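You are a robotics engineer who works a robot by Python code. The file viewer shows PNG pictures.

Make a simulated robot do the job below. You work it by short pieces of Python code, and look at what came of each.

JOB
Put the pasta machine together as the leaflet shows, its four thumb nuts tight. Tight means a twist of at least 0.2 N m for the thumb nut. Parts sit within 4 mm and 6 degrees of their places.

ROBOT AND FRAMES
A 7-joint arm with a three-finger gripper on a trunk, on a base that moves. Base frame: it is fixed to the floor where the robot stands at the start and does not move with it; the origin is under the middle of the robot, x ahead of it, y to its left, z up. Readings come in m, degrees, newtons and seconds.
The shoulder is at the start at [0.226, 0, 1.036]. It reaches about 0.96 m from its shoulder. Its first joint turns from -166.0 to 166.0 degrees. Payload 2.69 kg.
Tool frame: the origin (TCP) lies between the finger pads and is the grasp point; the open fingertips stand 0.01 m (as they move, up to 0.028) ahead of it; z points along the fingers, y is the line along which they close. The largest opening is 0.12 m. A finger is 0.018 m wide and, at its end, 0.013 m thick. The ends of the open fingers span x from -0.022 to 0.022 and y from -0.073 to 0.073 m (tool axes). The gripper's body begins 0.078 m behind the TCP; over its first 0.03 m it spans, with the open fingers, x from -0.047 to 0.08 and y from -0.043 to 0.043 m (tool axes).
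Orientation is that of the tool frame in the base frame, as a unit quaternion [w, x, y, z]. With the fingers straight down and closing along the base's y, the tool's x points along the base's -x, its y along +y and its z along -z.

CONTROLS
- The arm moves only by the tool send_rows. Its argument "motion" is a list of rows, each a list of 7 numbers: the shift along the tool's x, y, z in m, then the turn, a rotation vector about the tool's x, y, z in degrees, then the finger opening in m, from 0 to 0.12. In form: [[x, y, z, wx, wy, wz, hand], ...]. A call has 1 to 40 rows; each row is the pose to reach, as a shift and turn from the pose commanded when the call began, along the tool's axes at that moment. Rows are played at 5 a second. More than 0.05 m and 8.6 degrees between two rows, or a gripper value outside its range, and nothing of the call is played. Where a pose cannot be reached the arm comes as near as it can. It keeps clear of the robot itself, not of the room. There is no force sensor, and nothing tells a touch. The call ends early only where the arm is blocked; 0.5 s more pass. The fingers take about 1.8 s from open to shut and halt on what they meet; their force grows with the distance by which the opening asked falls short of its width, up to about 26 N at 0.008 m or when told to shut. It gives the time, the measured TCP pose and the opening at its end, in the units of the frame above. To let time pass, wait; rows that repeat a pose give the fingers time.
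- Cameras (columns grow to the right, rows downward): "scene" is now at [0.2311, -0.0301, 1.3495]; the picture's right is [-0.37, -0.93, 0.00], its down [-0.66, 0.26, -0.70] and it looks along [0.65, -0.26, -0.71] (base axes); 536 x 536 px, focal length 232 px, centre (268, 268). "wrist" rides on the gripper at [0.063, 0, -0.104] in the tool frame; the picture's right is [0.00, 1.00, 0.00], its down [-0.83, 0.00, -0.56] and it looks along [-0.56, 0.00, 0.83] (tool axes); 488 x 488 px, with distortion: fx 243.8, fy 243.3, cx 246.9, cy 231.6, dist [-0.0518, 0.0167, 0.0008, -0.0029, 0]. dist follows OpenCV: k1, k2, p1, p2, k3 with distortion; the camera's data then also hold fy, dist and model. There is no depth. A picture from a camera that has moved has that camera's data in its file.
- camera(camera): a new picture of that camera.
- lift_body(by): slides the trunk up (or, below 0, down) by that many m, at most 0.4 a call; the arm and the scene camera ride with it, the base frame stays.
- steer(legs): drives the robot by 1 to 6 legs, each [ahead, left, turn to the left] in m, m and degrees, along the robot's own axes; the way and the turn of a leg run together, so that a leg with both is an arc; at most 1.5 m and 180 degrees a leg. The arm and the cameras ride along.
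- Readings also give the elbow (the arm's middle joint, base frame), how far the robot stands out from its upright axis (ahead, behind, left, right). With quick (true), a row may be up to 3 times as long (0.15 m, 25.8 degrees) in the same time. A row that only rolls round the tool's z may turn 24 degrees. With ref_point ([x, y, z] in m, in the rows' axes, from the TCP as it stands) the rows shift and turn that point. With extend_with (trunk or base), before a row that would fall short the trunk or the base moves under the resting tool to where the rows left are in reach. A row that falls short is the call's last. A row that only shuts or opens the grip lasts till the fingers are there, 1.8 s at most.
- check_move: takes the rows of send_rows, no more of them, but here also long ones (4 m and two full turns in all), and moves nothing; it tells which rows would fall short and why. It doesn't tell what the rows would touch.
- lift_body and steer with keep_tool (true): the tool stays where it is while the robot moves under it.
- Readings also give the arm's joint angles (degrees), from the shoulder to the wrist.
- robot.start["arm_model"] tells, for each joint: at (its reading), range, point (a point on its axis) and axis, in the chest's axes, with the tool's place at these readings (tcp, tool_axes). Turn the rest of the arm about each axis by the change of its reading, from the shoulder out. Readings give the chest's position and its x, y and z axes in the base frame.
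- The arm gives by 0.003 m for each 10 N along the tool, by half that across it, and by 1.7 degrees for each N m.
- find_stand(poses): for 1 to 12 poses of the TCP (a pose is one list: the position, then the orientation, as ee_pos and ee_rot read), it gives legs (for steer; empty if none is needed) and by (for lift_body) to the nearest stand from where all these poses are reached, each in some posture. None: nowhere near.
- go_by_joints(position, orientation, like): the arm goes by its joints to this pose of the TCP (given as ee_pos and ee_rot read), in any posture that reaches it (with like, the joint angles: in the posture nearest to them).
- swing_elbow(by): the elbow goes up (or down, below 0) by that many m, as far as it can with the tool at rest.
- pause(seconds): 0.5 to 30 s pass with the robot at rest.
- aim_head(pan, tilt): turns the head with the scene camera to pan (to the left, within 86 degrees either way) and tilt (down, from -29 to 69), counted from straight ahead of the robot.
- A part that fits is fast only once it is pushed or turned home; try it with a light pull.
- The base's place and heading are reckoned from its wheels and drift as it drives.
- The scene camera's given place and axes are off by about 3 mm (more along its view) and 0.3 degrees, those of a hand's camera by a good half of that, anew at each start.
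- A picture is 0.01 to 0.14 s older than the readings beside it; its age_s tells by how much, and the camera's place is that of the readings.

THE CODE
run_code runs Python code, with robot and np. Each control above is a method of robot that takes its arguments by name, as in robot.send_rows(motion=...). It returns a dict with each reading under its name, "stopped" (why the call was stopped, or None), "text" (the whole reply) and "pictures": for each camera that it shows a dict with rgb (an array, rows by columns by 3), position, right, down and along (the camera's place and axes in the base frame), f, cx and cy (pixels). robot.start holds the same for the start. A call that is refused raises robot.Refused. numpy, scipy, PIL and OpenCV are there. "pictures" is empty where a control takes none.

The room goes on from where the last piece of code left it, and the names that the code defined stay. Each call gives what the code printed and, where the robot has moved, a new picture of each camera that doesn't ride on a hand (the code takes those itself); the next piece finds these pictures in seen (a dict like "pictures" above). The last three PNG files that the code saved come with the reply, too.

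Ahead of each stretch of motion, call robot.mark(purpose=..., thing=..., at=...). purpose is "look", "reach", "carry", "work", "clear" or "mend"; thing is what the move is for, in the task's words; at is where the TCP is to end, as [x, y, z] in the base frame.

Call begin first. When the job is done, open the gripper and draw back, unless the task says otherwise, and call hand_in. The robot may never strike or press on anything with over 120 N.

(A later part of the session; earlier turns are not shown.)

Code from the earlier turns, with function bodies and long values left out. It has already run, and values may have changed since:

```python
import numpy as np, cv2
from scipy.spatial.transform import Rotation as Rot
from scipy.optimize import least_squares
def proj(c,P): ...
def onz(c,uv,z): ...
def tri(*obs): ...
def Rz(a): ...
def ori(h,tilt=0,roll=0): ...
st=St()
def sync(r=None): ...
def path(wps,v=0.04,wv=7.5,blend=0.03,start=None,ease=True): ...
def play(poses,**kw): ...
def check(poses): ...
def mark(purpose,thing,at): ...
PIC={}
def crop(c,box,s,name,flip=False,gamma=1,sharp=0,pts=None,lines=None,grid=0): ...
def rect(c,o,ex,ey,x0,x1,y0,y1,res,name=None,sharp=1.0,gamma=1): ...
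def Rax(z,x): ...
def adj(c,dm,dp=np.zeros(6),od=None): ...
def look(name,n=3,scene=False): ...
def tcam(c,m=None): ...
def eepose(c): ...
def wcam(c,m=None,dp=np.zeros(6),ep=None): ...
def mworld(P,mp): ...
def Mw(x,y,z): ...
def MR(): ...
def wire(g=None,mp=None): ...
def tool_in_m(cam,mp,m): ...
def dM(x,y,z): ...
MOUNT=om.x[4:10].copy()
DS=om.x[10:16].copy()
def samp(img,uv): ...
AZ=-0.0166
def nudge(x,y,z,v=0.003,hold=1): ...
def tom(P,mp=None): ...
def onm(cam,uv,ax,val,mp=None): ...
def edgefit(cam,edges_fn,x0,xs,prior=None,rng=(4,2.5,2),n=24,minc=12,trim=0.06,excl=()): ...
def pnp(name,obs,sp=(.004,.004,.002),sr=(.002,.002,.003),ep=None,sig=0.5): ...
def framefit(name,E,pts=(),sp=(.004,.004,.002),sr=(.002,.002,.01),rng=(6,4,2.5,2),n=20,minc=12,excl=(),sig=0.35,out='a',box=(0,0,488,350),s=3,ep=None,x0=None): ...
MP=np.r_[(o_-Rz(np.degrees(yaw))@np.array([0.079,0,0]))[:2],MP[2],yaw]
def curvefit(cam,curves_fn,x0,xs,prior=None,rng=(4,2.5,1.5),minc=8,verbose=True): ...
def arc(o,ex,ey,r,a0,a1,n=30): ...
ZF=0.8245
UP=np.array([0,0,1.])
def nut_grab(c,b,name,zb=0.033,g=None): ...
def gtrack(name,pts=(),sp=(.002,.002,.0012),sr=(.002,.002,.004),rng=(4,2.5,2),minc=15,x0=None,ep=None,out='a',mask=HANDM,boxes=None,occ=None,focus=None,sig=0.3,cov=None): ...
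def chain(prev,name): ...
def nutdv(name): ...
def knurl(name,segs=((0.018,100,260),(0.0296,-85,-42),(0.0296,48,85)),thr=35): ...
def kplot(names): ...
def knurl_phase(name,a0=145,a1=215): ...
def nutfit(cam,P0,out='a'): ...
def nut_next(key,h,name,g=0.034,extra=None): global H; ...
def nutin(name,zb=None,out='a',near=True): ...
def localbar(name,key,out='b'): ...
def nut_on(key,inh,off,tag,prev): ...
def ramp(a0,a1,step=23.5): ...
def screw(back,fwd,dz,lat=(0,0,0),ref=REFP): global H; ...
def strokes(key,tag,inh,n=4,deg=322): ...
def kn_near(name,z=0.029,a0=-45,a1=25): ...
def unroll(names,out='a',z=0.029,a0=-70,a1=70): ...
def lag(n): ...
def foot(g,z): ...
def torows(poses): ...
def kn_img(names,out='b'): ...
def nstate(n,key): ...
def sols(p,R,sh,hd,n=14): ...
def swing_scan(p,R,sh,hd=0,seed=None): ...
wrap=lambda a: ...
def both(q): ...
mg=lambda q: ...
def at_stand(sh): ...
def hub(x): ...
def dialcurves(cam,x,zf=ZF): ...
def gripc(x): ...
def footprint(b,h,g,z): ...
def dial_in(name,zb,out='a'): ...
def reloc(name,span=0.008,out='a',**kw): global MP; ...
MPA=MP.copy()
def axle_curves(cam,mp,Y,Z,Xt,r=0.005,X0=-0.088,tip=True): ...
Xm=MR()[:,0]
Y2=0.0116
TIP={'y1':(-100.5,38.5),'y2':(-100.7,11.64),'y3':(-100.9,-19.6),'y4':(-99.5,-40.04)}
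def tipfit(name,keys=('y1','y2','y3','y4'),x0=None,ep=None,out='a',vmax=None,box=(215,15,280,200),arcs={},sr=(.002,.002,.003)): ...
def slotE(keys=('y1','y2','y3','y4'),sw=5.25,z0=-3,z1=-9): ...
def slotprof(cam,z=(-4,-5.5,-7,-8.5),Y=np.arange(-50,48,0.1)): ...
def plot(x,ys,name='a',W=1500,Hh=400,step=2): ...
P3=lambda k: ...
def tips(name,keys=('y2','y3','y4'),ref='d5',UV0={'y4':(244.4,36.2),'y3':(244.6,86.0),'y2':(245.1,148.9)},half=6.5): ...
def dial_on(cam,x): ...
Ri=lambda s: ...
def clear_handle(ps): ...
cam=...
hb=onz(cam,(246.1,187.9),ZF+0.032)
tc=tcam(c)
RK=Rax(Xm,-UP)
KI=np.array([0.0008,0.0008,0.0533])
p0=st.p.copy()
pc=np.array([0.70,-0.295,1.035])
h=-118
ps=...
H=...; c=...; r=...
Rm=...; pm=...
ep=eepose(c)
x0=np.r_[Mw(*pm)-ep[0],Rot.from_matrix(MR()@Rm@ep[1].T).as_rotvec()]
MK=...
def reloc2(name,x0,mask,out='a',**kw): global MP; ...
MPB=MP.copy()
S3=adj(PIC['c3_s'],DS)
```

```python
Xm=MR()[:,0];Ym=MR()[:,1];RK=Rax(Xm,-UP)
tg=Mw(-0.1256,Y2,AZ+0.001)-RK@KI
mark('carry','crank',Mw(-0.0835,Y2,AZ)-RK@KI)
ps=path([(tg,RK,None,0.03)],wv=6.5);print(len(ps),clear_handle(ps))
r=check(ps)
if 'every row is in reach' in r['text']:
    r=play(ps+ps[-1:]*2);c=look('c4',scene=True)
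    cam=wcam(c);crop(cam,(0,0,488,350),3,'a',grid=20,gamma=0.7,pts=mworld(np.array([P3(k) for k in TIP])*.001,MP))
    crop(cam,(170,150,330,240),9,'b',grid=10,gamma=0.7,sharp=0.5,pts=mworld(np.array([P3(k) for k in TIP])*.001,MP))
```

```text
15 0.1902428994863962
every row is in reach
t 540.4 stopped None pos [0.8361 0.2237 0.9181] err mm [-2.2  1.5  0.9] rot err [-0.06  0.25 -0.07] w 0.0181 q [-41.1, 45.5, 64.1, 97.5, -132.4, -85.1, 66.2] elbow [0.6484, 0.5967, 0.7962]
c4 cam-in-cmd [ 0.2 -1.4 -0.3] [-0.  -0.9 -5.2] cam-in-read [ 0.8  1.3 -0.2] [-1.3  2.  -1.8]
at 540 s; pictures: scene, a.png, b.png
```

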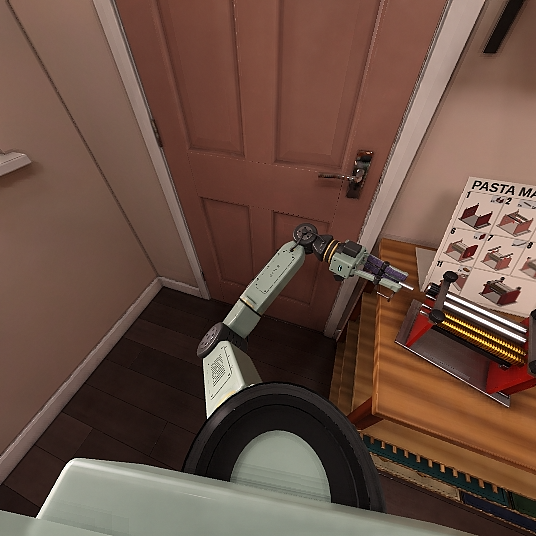

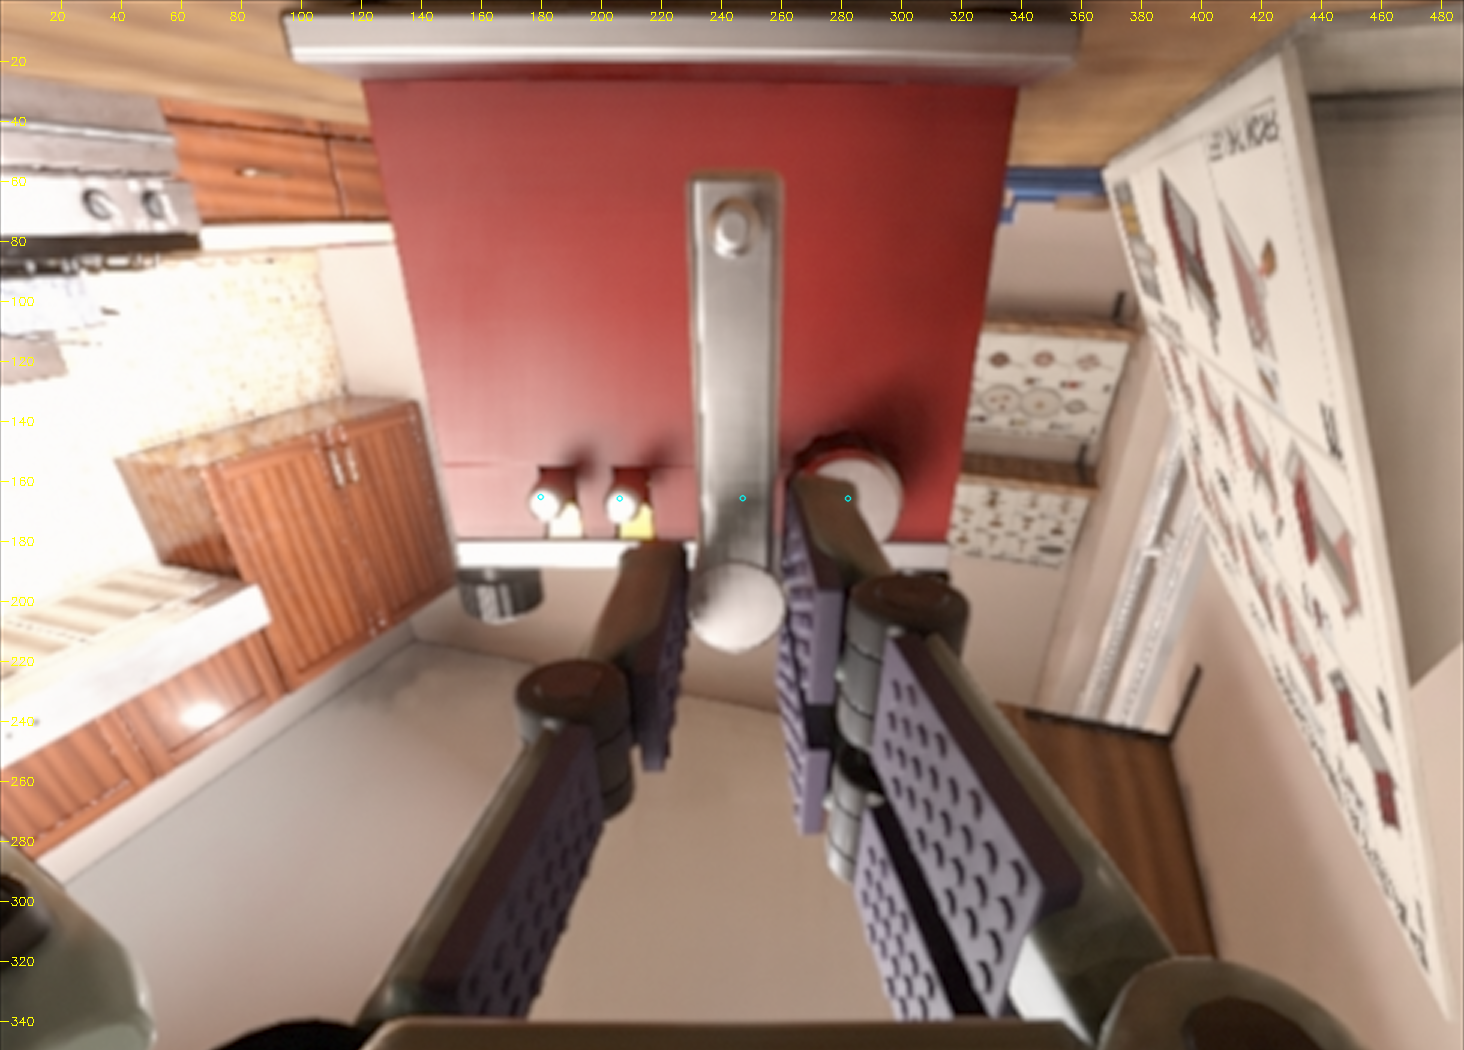

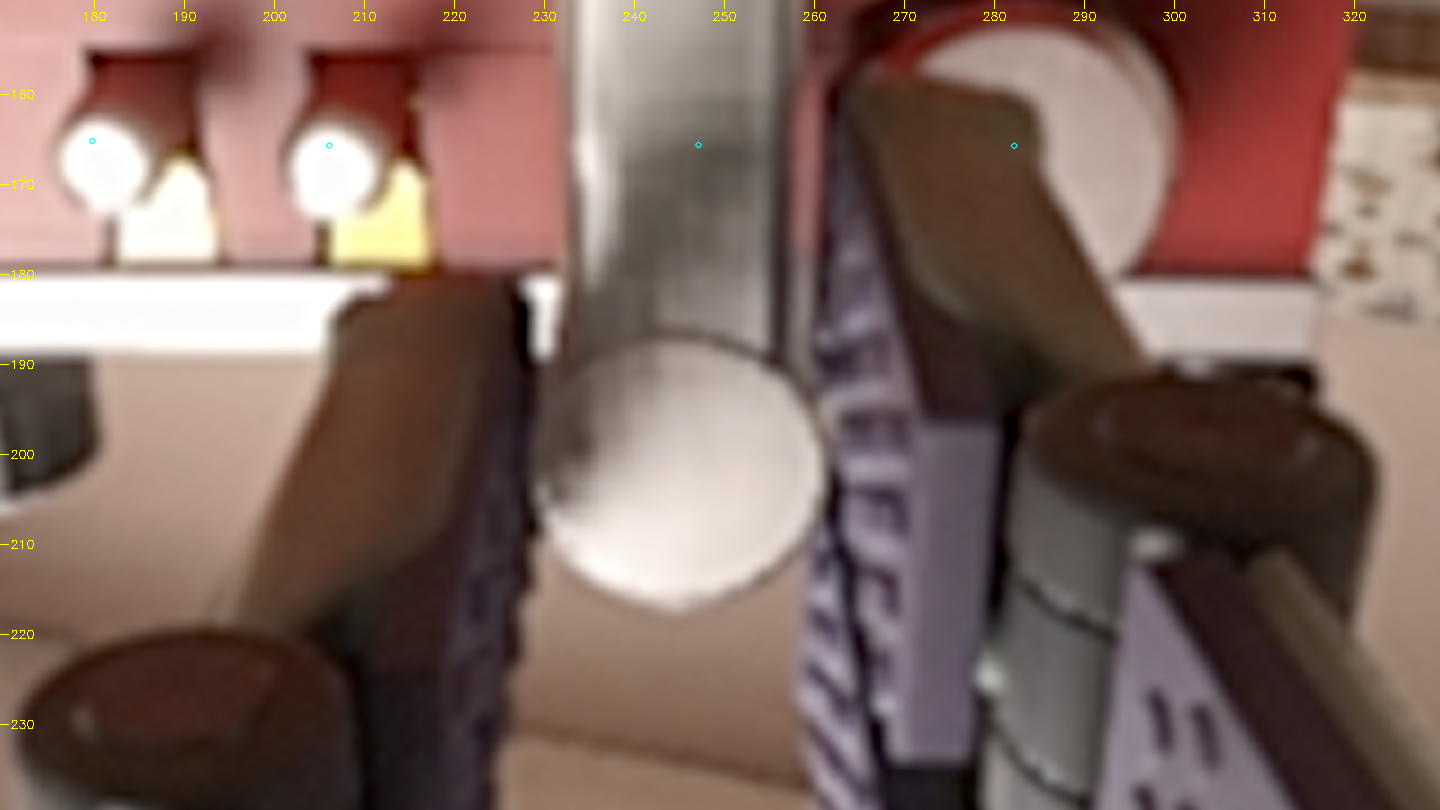

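```python
def crank_curves(x):
    # tool frame: hub top centre (x0,x1,x2), arm direction angle x3, arm end x4, hub radius x5
    o=np.array(x[:3]);e=np.array([np.cos(x[3]),np.sin(x[3]),0]);g=np.array([-e[1],e[0],0])
    return [arc(o,-e,g,x[5],-50,50,20),arc(o,e,g,x[5],-30,30,10),np.linspace(o+e*x[4]-g*0.004,o+e*x[4]+g*0.004,12),np.linspace(o+e*0.025+g*x[6],o+e*0.064+g*x[6],15),np.linspace(o+e*0.025-g*x[6],o+e*0.064-g*x[6],15)]
for n,z0 in [('k0',None),('c1',None),('c2',None),('c3',0.0213),('c4',0.0213)]:
    c_=PIC[n];tc=tcam(c_);ep=eepose(c_);z=z0 or ep[0][2]-ZF-0.032
    u={'k0':(246,161.3),'c1':(246.1,187.9)}.get(n,(245.3,201.2));p=onz(tc,u,z)
    x,L=curvefit(tc,crank_curves,[p[0],p[1],z,0,0.0695,0.0092,0.0063],[.001,.001,.001,.01,.001,.001,.001],prior=[.01,.01,1e-5,.1,.01,.001,.001],rng=(3,2,1.5),verbose=False)
    print(n,np.round(x*1000,2),'depth',round(z*1000+104,1),'far edge to end',round((x[4]+x[5])*1000,2))
crop(tc,(195,50,295,230),6,'a',grid=10,gamma=0.9,sharp=0.5,lines=L)
for n in ['d4','d15','d11']:
    cam=PIC[n]['cam']
    if n=='d4': pnp('d4',[(P3('y4'),(246.7,39.3)),(P3('y3'),(246.5,80.3)),(P3('y2'),(246.7,133.3))],sp=(.004,.004,.004),sig=0.25);cam=PIC[n]['cam']
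    Q=lambda a,b,c_:mworld(np.array([a,b,c_])*.001,MPB)[0]
    if n=='d4':
        o=cam['position'];print('(d4 refit in new frame, skipped)');continue
    x,L=edgefit(cam,lambda x:[(Q(-86.1,-45,x[0]),Q(-86.1,10,x[0])),(Q(-86.1,-45,x[1]),Q(-86.1,10,x[1])),(Q(-83,-45,x[2]),Q(-83,40,x[2])),(Q(-83,x[3],-60),Q(-83,x[3],-95))],[0,6,-104.5,71.9],[1]*4,prior=[5]*4);print(n,x)
```

```text
k0 [-11.81   1.12 132.37  16.62  69.8    8.74   6.76] depth 236.4 far edge to end 78.54
c1 [-1.89  1.16 44.3   9.04 69.4   8.98  6.62] depth 148.3 far edge to end 78.38
c2 [-0.18  0.95 21.31  6.15 69.17  9.01  6.45] depth 125.3 far edge to end 78.18
c3 [-0.23  0.66 21.3  -5.96 69.22  8.75  5.58] depth 125.3 far edge to end 77.97
c4 [-0.06  0.37 21.3   3.32 69.31  9.    5.44] depth 125.3 far edge to end 78.31
res [[-0.3, -0.0], [0.2, -0.1], [0.2, 0.2]] dx [ 1.  13.4 -2.5  0.6  1.1 -0.4] tool in frame [-168.77   40.45  -14.3 ]
(d4 refit in new frame, skipped)
edges 80 of 96 med 0.17 per edge [(24, -0.01), (24, 0.01), (24, -0.02), (8, 0.1)]
d15 [  -0.27      7.225  -105.2761   72.5756]
edges 82 of 96 med 0.14 per edge [(24, -0.0), (24, -0.02), (24, 0.02), (10, 0.02)]
d11 [  -0.2888    7.1378 -105.4494   71.6889]
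at 540 s; pictures: a.png
```

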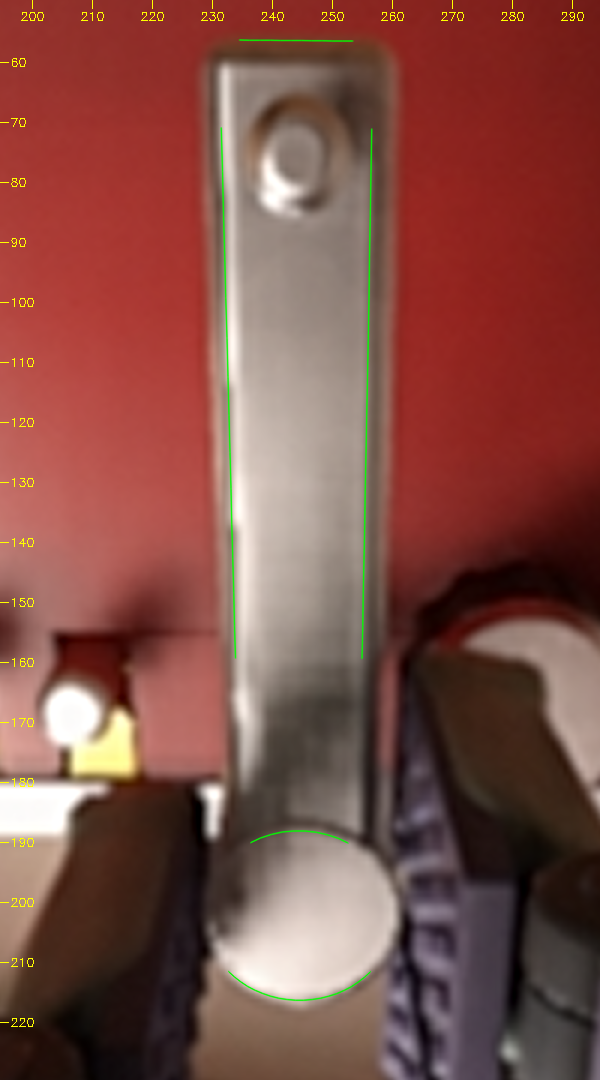

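```python
KI=np.array([0.0,0.0007,0.0533])
EL=[((-83,-72,-100),(-83,-72,-5)),((-83,72,-100),(-83,72,-5)),((-83,-66,-105.35),(-83,66,-105.35)),((-86.1,-68,-0.28),(-86.1,-45,-0.28)),((-86.1,58,-0.28),(-86.1,70,-0.28))]
pm,Rm=framefit('c4',EL,pts=[(P3('y4'),(180.9,167.7)),(P3('y3'),(206.4,168.7))],sp=(.005,.005,.004),sr=(.002,.002,.012),rng=(5,3,2),sig=0.4,out='a',box=(100,0,380,220),s=5)
print('hub mouth',(pm+Rm@KI)*1000,'rot',np.degrees(Rot.from_matrix(Rm@(MR().T@RK).T).as_rotvec()))
pm2,Rm2=framefit('c4',EL,sp=(.005,.005,.004),sr=(.002,.002,.012),rng=(5,3,2),out=None);print('edges only',(pm2+Rm2@KI)*1000)
cam=c['cam'];print([np.round(onm(cam,u,0,TIP[k][0]*.001)*1000,2) for k,u in [('y4',(180.9,167.7)),('y3',(206.4,168.7))]])
```

```text
c4 per edge [(14, 1.02), (20, -0.32), (19, 0.21), (20, 0.41), (20, 0.01)] pts [[-0.2, -0.3], [0.2, -0.7]] 
 dx [ 1.2  1.4 -2.5 -0.3  0.7 -4.3] sd [0.6 0.4 0.2 1.9 1.7 5.9] tool [-181.13   10.    -16.9 ]
hub mouth [-127.828    10.4271  -16.7577] rot [-0.1034 -0.1557 -0.2882]
c4 per edge [(6, -0.35), (20, 0.05), (14, -0.02), (19, 0.13), (20, -0.1)] pts  
 dx [ 0.3 -5.4  0.3  0.3  0.9 -7. ] sd [0.6 0.6 0.2 1.9 1.8 6.7] tool [-174.64   12.35  -14.06]
edges only [-121.3329   12.6344  -13.9386]
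[array([-99.5 , -35.98, -15.72]), array([-100.9 ,  -16.54,  -15.43])]
at 540 s; pictures: a.png
```

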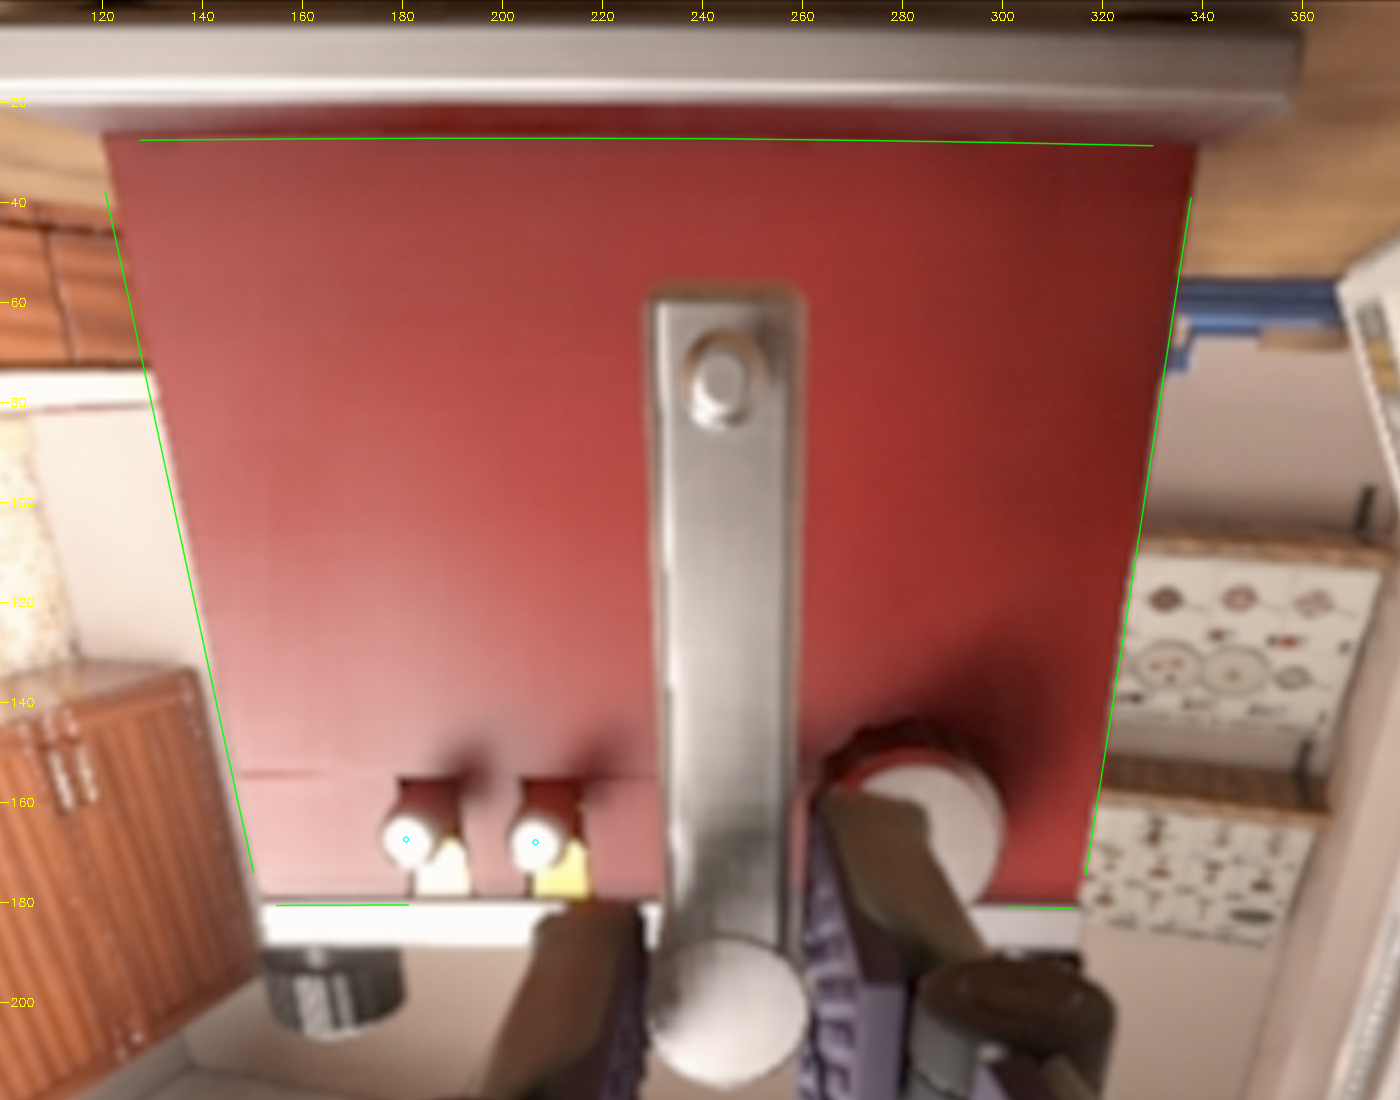

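```python
x1=np.array([1.2,1.4,-2.5,-0.3,0.7,-4.3])*.001;cam=wcam(c,None,x1)
def prof(cam,fn,t,mp=None):
    return samp(cam['f32'],proj(cam,mworld(np.array([fn(v) for v in t])*.001,MP if mp is None else mp)))
def cross(cam,fn,t,mp=None):
    p=prof(cam,fn,t,mp);a,b=p[:8].mean(0),p[-8:].mean(0);d=b-a;w=np.clip((p-a)@d/(d@d),0,1);return round(float(t[-1]-(w.sum()-.5)*(t[1]-t[0])),2),round(float(np.linalg.norm(d)))
for z in (-100,-95,-72,-65,-55,-45,-35,-8):
    print(z,cross(cam,lambda v:(-83,v,z),np.arange(-74.5,-67.5,0.1)),cross(cam,lambda v:(-83,v,z),np.arange(68.5,75.5,0.1)))
for y in (-65,-55,-30,60,68):
    print(y,cross(cam,lambda v:(-83,y,v),np.arange(-108,-102.5,0.1)),cross(cam,lambda v:(-86.1,y,v),np.arange(-3,3,0.1)),cross(cam,lambda v:(-86.1,y,v),np.arange(4,10,0.1)))
for n in ['n4s0','n4t5']:
    cm=PIC[n]['cam'];print(n,[cross(cm,lambda v:(-83,v,z),np.arange(-74.5,-67.5,0.1),MPA) for z in(-30,-50,-70,-90)],[cross(cm,lambda v:(-83,v,z),np.arange(68.5,75.5,0.1),MPA) for z in(-10,-30,-50)])
for n in ['d15','d11']:
    cm=PIC[n]['cam'];print(n,[cross(cm,lambda v:(-83,v,z),np.arange(68.5,75.5,0.1),MPB) for z in(-8,-16,-25,-90,-100)])
rect(cam,Mw(-0.083,0,0),Ym,UP,-0.08,0.08,-0.112,0.03,0.00014,'a',sharp=0.3,gamma=0.9);None
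```

```text
-100 (-71.11, 111) (72.26, 96)
-95 (-70.79, 49) (72.33, 128)
-72 (-70.94, 211) (71.9, 156)
-65 (-71.1, 200) (71.91, 97)
-55 (-71.21, 173) (71.66, 215)
-45 (-71.23, 121) (72.22, 222)
-35 (-73.26, 120) (71.09, 59)
-8 (-72.52, 202) (71.32, 123)
-65 (-106.72, 47) (-0.11, 128) (7.12, 303)
-55 (-106.11, 27) (-0.16, 136) (7.41, 352)
-30 (-104.87, 39) (-0.39, 197) (7.46, 168)
60 (-106.11, 27) (-0.16, 205) (7.66, 220)
68 (-106.37, 38) (-0.13, 185) (7.33, 235)
n4s0 [(-71.93, 117), (-72.09, 81), (-71.94, 54), (-70.18, 54)] [(70.41, 95), (72.29, 54), (72.29, 54)]
n4t5 [(-71.82, 122), (-72.12, 92), (-71.98, 57), (-70.9, 51)] [(70.8, 115), (72.25, 54), (72.3, 57)]
d15 [(71.83, 171), (71.32, 229), (71.37, 107), (70.9, 63), (71.33, 33)]
d11 [(70.97, 164), (71.6, 277), (71.35, 303), (71.61, 36), (71.69, 35)]
at 540 s; pictures: a.png
```

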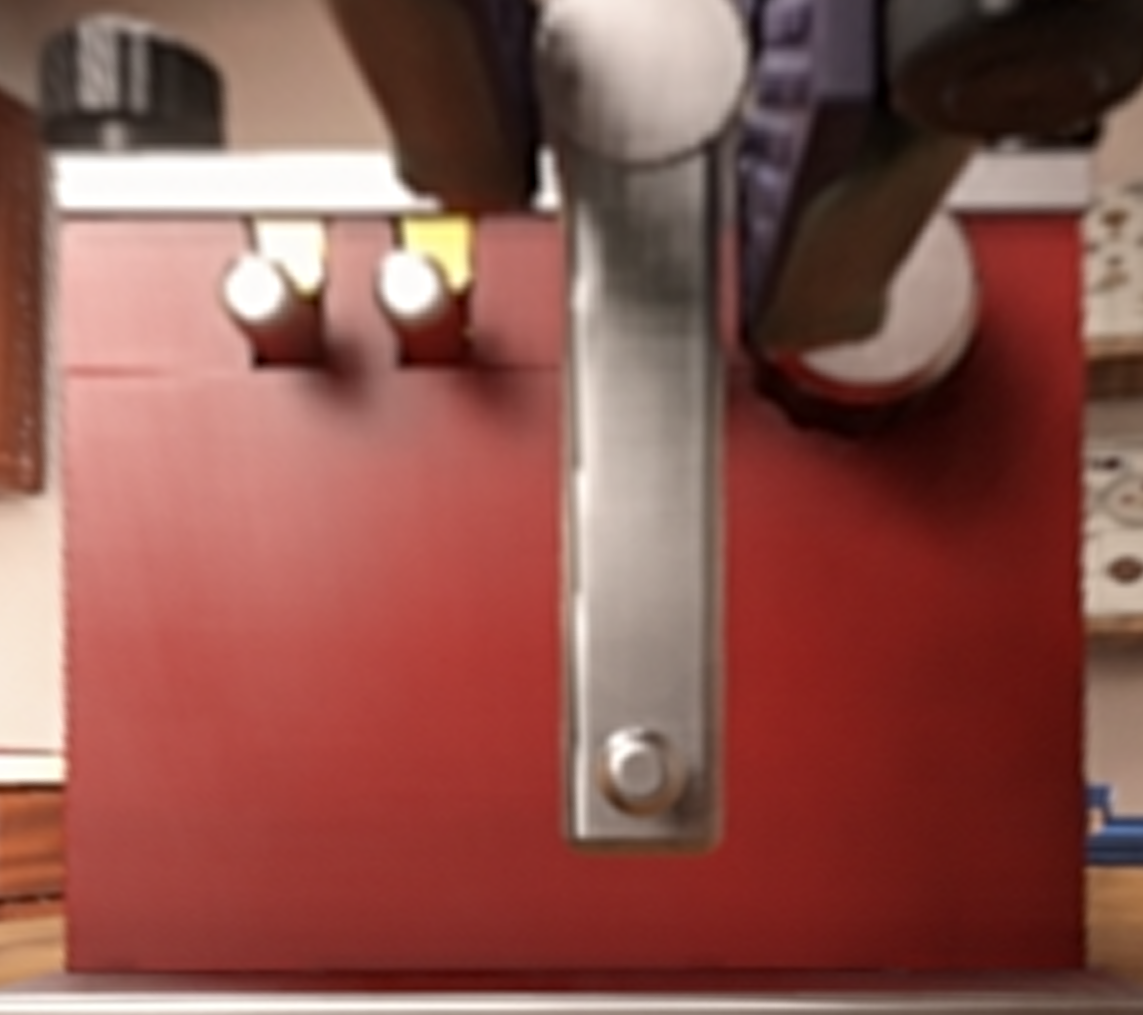

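```python
def platefit(name,x0,zs=(-95,-88,-80,-72,-65,-58,-50,-42),ys=(-66,-60,-54,60,64,68),verbose=True,w=71.8):
    c=PIC[name];ep=eepose(c);x=np.array(x0,float)
    for it in range(3):
        cam=wcam(c,None,x,ep);O=[]
        for z in zs:
            for sg in(-1,1):
                v,k=cross(cam,lambda v:(-83,v,z),np.arange(sg*w-3,sg*w+3,0.1));uv=proj(cam,mworld(np.array([-83,v,z])*.001,MP))[0]
                if k>80 and 6<uv[1] and 5<uv[0]<482: O.append((uv,-83,1,sg*w))
        for y in ys:
            v,k=cross(cam,lambda v:(-86.1,y,v),np.arange(-3,2.5,0.1));uv=proj(cam,mworld(np.array([-86.1,y,v])*.001,MP))[0]
            if k>80 and cv2.pointPolygonTest(MK,(float(uv[0]),float(uv[1])),True)<-3: O.append((uv,-86.1,2,-0.28))
        res=lambda x:np.array([onm(wcam(c,None,x,ep),uv,0,X*.001)[ax]*1000-val for uv,X,ax,val in O])
        x=least_squares(lambda x:np.r_[res(x)/0.3,x[:3]/.005,x[3:]/[.002,.002,.006]],x,x_scale=[.001]*6,loss='soft_l1').x
    cam=wcam(c,None,x,ep);pm,Rm=tool_in_m(cam,MP,MOUNT);c['cam']=cam;c['pm']=pm;c['Rm']=Rm;c['dx']=x
    if verbose: print(name,len(O),np.round(res(x),1).tolist(),'dx',np.round(x*1000,1),'tool',np.round(pm*1000,2))
    return pm,Rm
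pm,Rm=platefit('c4',x1);print('hub mouth',(pm+Rm@KI)*1000)
d=np.array([24,1.35,0.6])*.001
ps=path([(st.p+dM(*(d*[0.5,1,1])),None,None,0.007),(st.p+dM(*d),None,None,0.005)],blend=0.005);r=play(ps+ps[-1:]*2)
c=look('c5');pm,Rm=platefit('c5',PIC['c4']['dx']);print('hub mouth',(pm+Rm@KI)*1000);cam=c['cam']
crop(cam,(150,140,330,240),8,'a',grid=10,gamma=0.9,sharp=0.5,pts=mworld(np.array([P3(k) for k in TIP])*.001,MP));None
```

```text
c4 19 [0.2, 0.1, 0.2, 0.2, -0.1, 0.1, -0.1, 0.0, 0.1, -0.1, -0.5, -0.2, -0.0, -0.0, -0.0, -0.0, -0.0, 0.0, 0.0] dx [ 0.9  2.3 -2.8  0.6  1.3 -1.6] tool [-181.74    9.29  -17.19]
hub mouth [-128.4408    9.8669  -17.0729]
t 542.1 stopped None pos [0.8269 0.1991 0.9189] err mm [-1.4 -1.3  1.1] rot err [-0.    0.    0.04] w 0.0181 q [-40.0, 45.2, 65.5, 99.6, -131.3, -81.8, 65.5] elbow [0.6486, 0.5926, 0.791]
c5 cam-in-cmd [ 0.4 -1.   0.1] [ 0.6  0.9 -6.6] cam-in-read [ 1.5 -0.3 -1.6] [ 1.3  0.9 -6.6]
c5 13 [0.3, 0.1, 0.1, 0.1, 0.1, -0.0, -0.1, -0.2, -0.1, -0.3, -0.1, 0.0, 0.1] dx [ 0.2  2.6 -2.6  0.3  0.8 -0.3] tool [-156.45   11.02  -16.52]
hub mouth [-103.1481   11.6976  -16.5257]
at 542 s; pictures: scene, a.png
```

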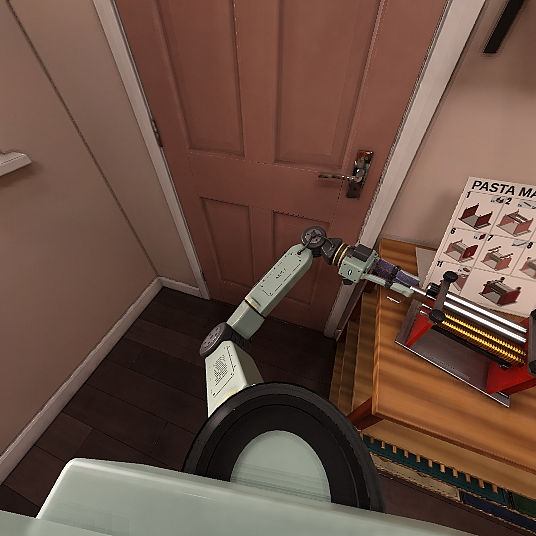

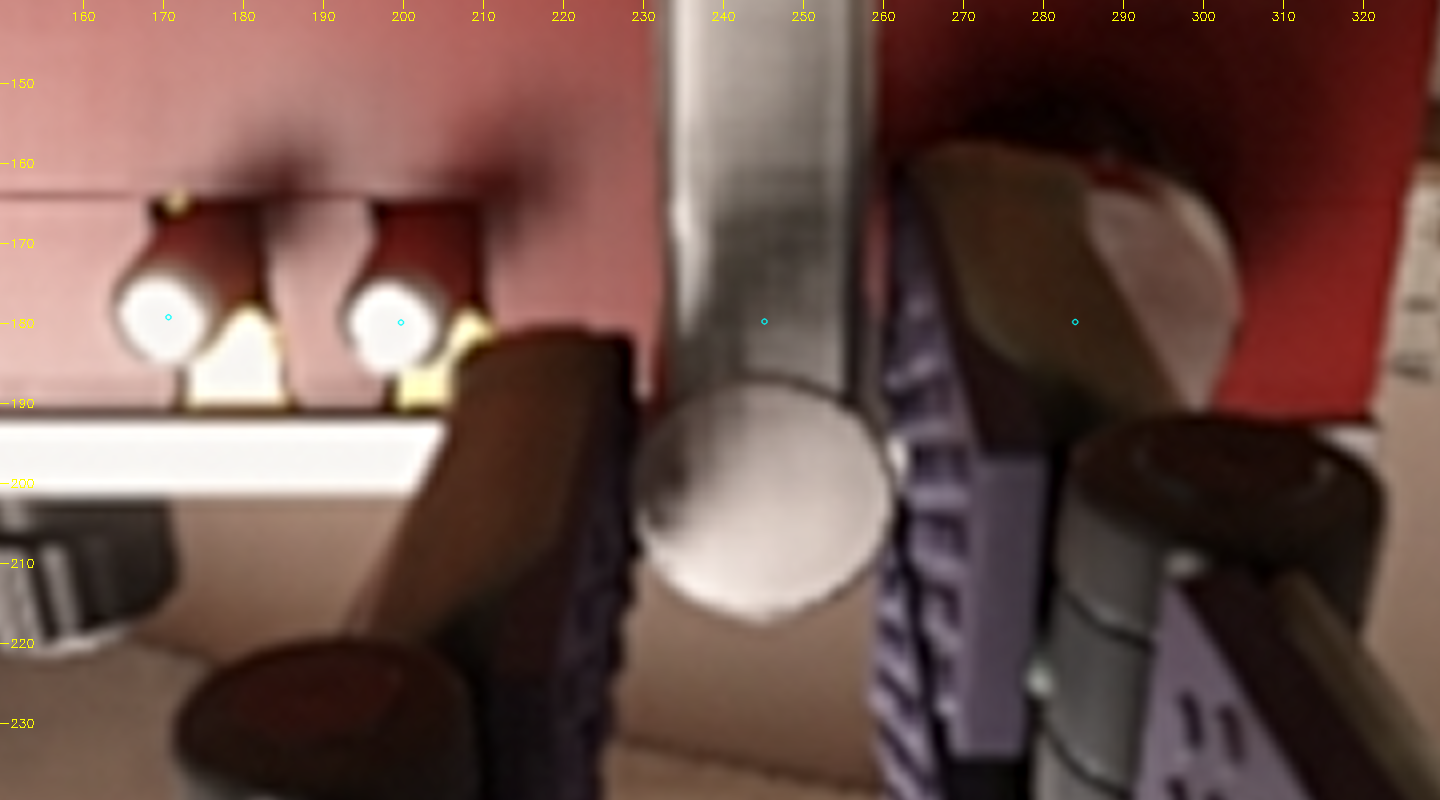

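```python
mark('work','crank',Mw(-0.0835,Y2,AZ)-RK@KI)
d=np.array([8,-0.3,0.1])*.001
ps=path([(st.p+dM(*(d*[0.2,1,1])),None,None,0.002),(st.p+dM(*d),None,None,0.002)],blend=0.001);r=play(ps+ps[-1:])
c=look('c6');pm,Rm=platefit('c6',PIC['c5']['dx']);print('hub mouth',(pm+Rm@KI)*1000);cam=c['cam']
crop(cam,(150,50,330,240),5,'a',grid=10,gamma=0.9,sharp=0.5,pts=mworld(np.array([P3(k) for k in TIP])*.001,MP));None
```

```text
t 544.0 stopped None pos [0.8229 0.193  0.9187] err mm [-1.4 -0.4  0.8] rot err [-0.17  0.28 -0.18] w 0.0181 q [-39.7, 44.7, 65.6, 100.3, -130.8, -81.1, 65.2] elbow [0.646, 0.5876, 0.7899]
c6 cam-in-cmd [ 1.5 -1.3  0. ] [ 1.6 -2.8 -6.7] cam-in-read [ 1.8 -0.4 -1.3] [-1.6  2.  -3.8]
c6 13 [0.2, 0.1, 0.1, 0.0, -0.1, -0.2, -0.1, -0.1, 0.1, -0.2, 0.1, 0.0, -0.1] dx [ 0.8  2.6 -2.6  0.1  0.5  0.1] tool [-149.31   10.82  -16.89]
hub mouth [-96.0064  11.3937 -16.6598]
at 544 s; pictures: scene, a.png
```

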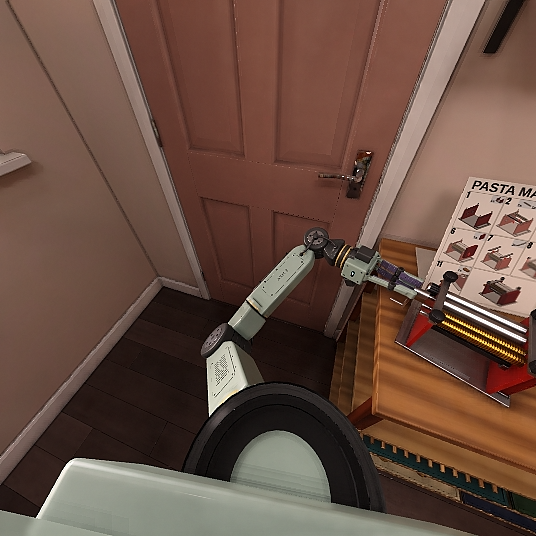

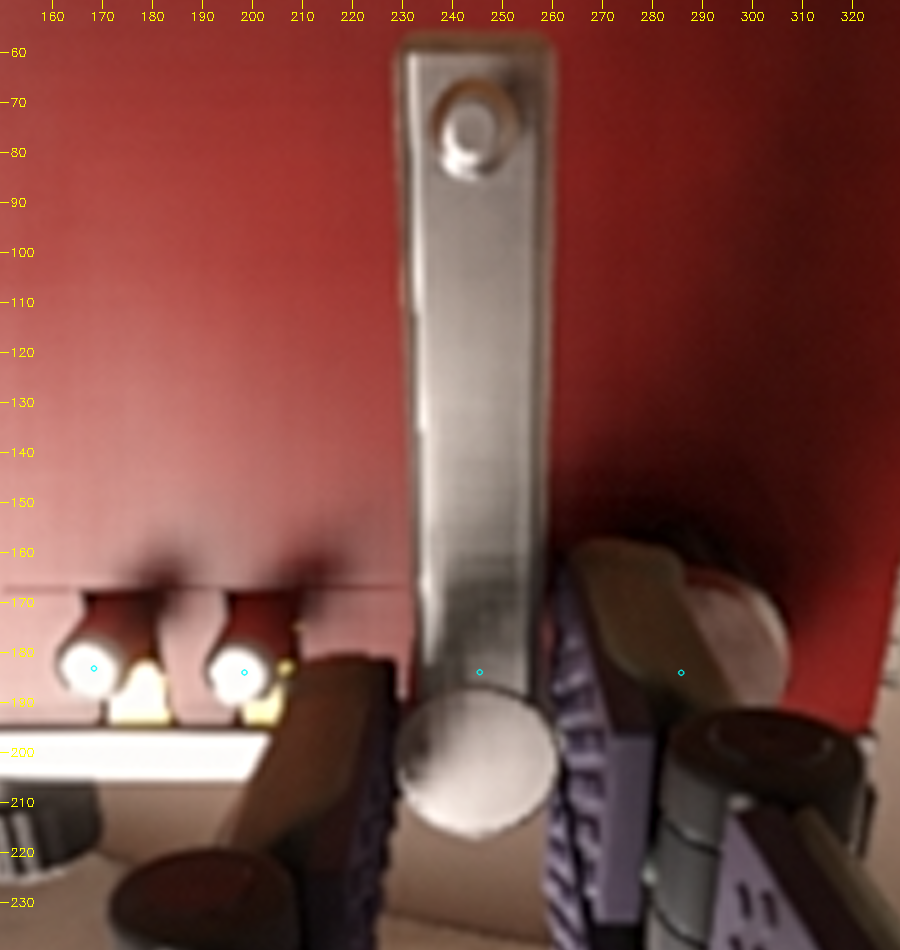

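```python
nudge(16,0,0.1,v=0.0025,hold=1)
c=look('c7');pm,Rm=platefit('c7',PIC['c6']['dx']);print('hub mouth',(pm+Rm@KI)*1000,'cmd',tom(st.p+st.R@KI)*1000);cam=c['cam']
crop(cam,(150,50,330,240),5,'a',grid=10,gamma=0.9,sharp=0.5,pts=mworld(np.array([P3(k) for k in TIP])*.001,MP))
for n in ('c5','c6'): print(n,(PIC[n]['pm']-tom(PIC[n]['cmd_p']))*1000)
print('c7',(pm-tom(st.p))*1000)
```

```text
t 545.9 stopped None pos [0.8162 0.1831 0.9186] err mm [-0.7  3.8  0.6] rot err [ 0.03  0.11 -0.07] w 0.0181 q [-38.9, 44.1, 65.9, 101.6, -129.7, -79.7, 64.5] elbow [0.6481, 0.582, 0.7871]
c7 cam-in-cmd [-0.  -1.8 -1.6] [ 0.6 -2.6 -5.8] cam-in-read [0.5 0.6 1.4] [-0.6 -2.2 -3.9]
c7 14 [0.2, 0.1, 0.2, 0.0, 0.1, -0.0, -0.2, -0.8, -0.3, 0.1, 0.1, 0.0, 0.0, -0.0] dx [ 0.8  1.5 -2.9  0.2  0.5  0.2] tool [-135.09   10.43  -16.51]
hub mouth [-81.7922  11.084  -16.4111] cmd [-77.6   12.55 -14.  ]
c5 [-1.5483 -1.1335 -2.3202]
c6 [-2.4074 -1.0268 -2.7852]
c7 [-4.1927 -1.4187 -2.507 ]
at 546 s; pictures: scene, a.png
```

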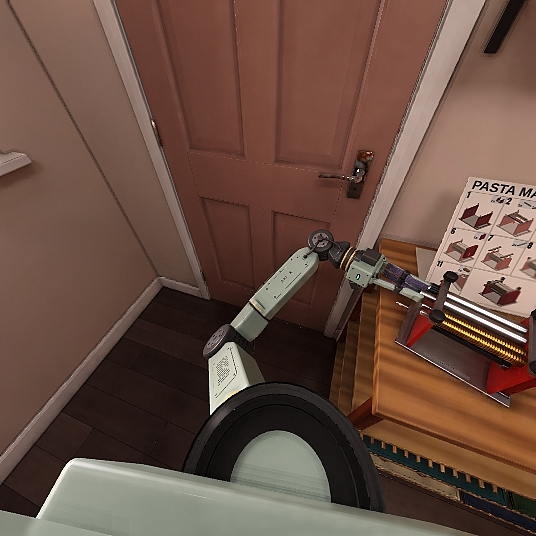

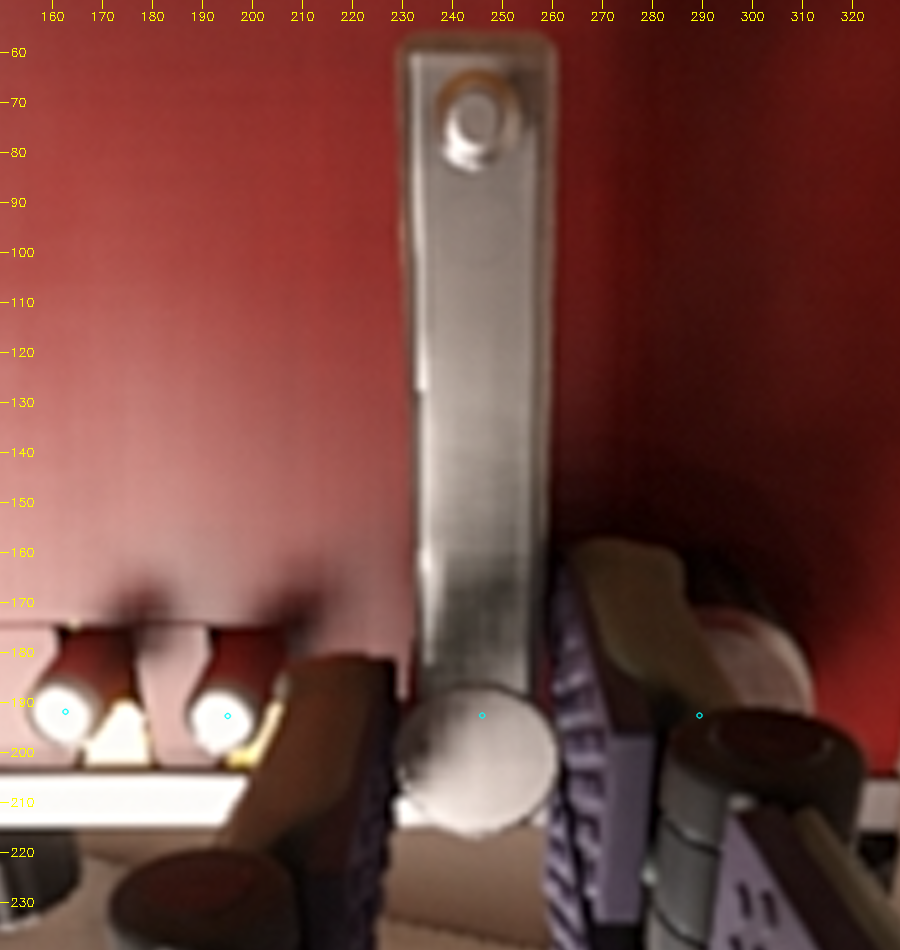

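```python
nudge(3.5,0,0,v=0.002,hold=1)
c=look('c8');pm,Rm=platefit('c8',PIC['c7']['dx']);print('hub mouth',(pm+Rm@KI)*1000,(pm-tom(st.p))*1000);cam=c['cam']
for n in ('c6','c7','c8'):
    tc=tcam(PIC[n]);x,L=curvefit(tc,lambda x:crank_curves([x[0],x[1],x[2],x[3],0.0693,0.009,0.0063])[:3],[0,0.0007,0.0213,0],[.001,.001,.001,.01],prior=[.01,.01,.01,.002],rng=(2,1.5),verbose=False);print(n,x*1000)
crop(cam,(150,50,330,240),5,'a',grid=10,gamma=0.9,sharp=0.5);None
```

```text
t 546.8 stopped None pos [0.8161 0.183  0.9189] err mm [0.8 6.8 0.9] rot err [ 0.03  0.11 -0.07] w 0.0181 q [-38.9, 44.0, 65.9, 101.7, -129.5, -79.5, 64.3] elbow [0.6481, 0.582, 0.7871]
c8 cam-in-cmd [-0.4 -2.  -5. ] [-1.3 -1.9 -5.7] cam-in-read [0.5 0.4 1.4] [-2.6 -1.4 -3.8]
c8 14 [0.1, 0.1, 0.2, -0.0, 0.0, -0.1, -0.2, -0.7, -0.1, 0.4, 0.1, -0.0, 0.0, -0.0] dx [ 0.8  1.5 -3.   0.1  0.2  0.1] tool [-134.93   10.38  -16.3 ]
hub mouth [-81.6306  11.0825 -16.2198] [-7.5305 -1.4706 -2.2968]
c6 [ 0.0561  0.1647 21.1283  0.0168]
c7 [ 0.0565  0.0778 21.1976 -0.0419]
c8 [ 0.0934  0.0607 21.0815 -0.1085]
at 547 s; pictures: scene, a.png
```

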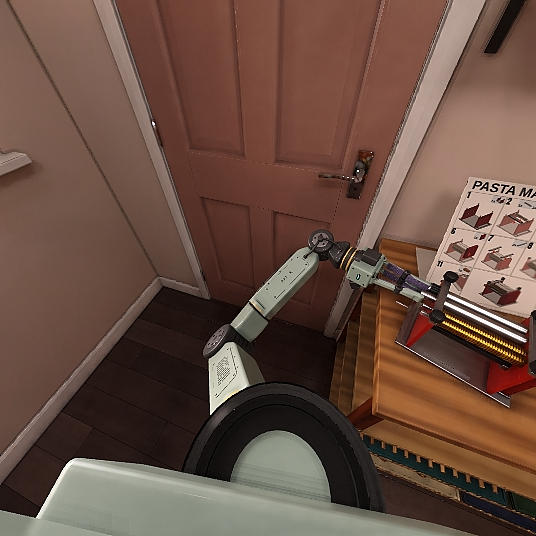

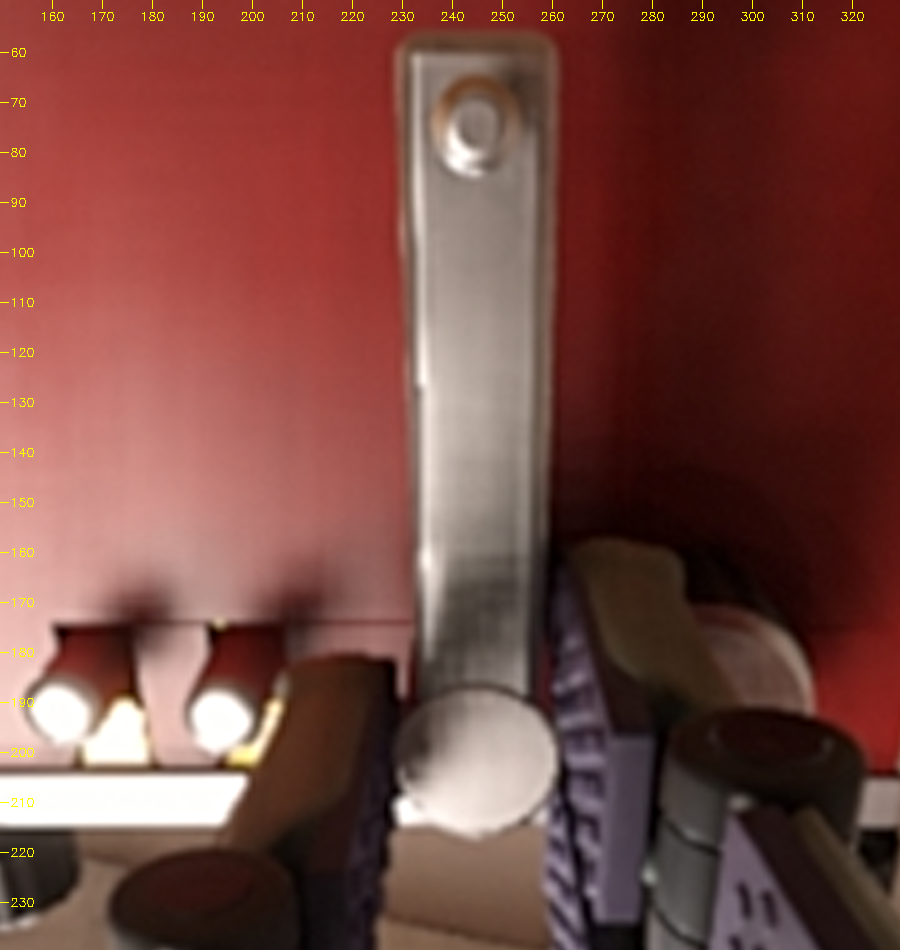

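```python
mark('clear','crank',Mw(-0.175,Y2,AZ))
p1=st.p+dM(-0.0052,-0.0003,0)
ps=[(st.p+dM(-0.003,0,0),st.R,0.0),(p1,st.R,0.0),(p1,st.R,0.028)]
ps+=path([(p1+dM(-0.04,0,0),None,None,0.012)],start=ps[-1]);r=play(ps+ps[-1:])
c=look('c9',scene=True);pm,Rm=platefit('c9',PIC['c8']['dx']);cam=c['cam']
crop(cam,(110,0,370,230),5,'a',grid=10,gamma=0.9,sharp=0.5,pts=mworld(np.array([P3(k) for k in TIP]+[(-114,11.6,-16.6),(-142,11.6,-79.3)])*.001,MP));None
```

```text
t 549.0 stopped None pos [0.8366 0.2169 0.9167] err mm [ 0.6  0.6 -1.3] rot err [ 0.05  0.22 -0.32] w 0.0282 q [-40.3, 45.4, 64.0, 97.3, -132.1, -84.9, 66.2] elbow [0.6498, 0.5922, 0.7988]
c9 cam-in-cmd [ 1.3  0.  -1.6] [ 4.7  0.4 -7.3] cam-in-read [-0.1 -0.6 -0.9] [-1.   1.4 -3.4]
c9 16 [0.1, 0.3, 0.2, 0.3, 0.1, -0.0, -0.0, -0.1, -0.1, -0.1, -0.3, -0.3, 0.1, -0.0, -0.1, 0.1] dx [ 0.5  2.5 -2.8  0.6  1.7 -1.2] tool [-176.31   11.47  -18.06]
at 549 s; pictures: scene, a.png
```

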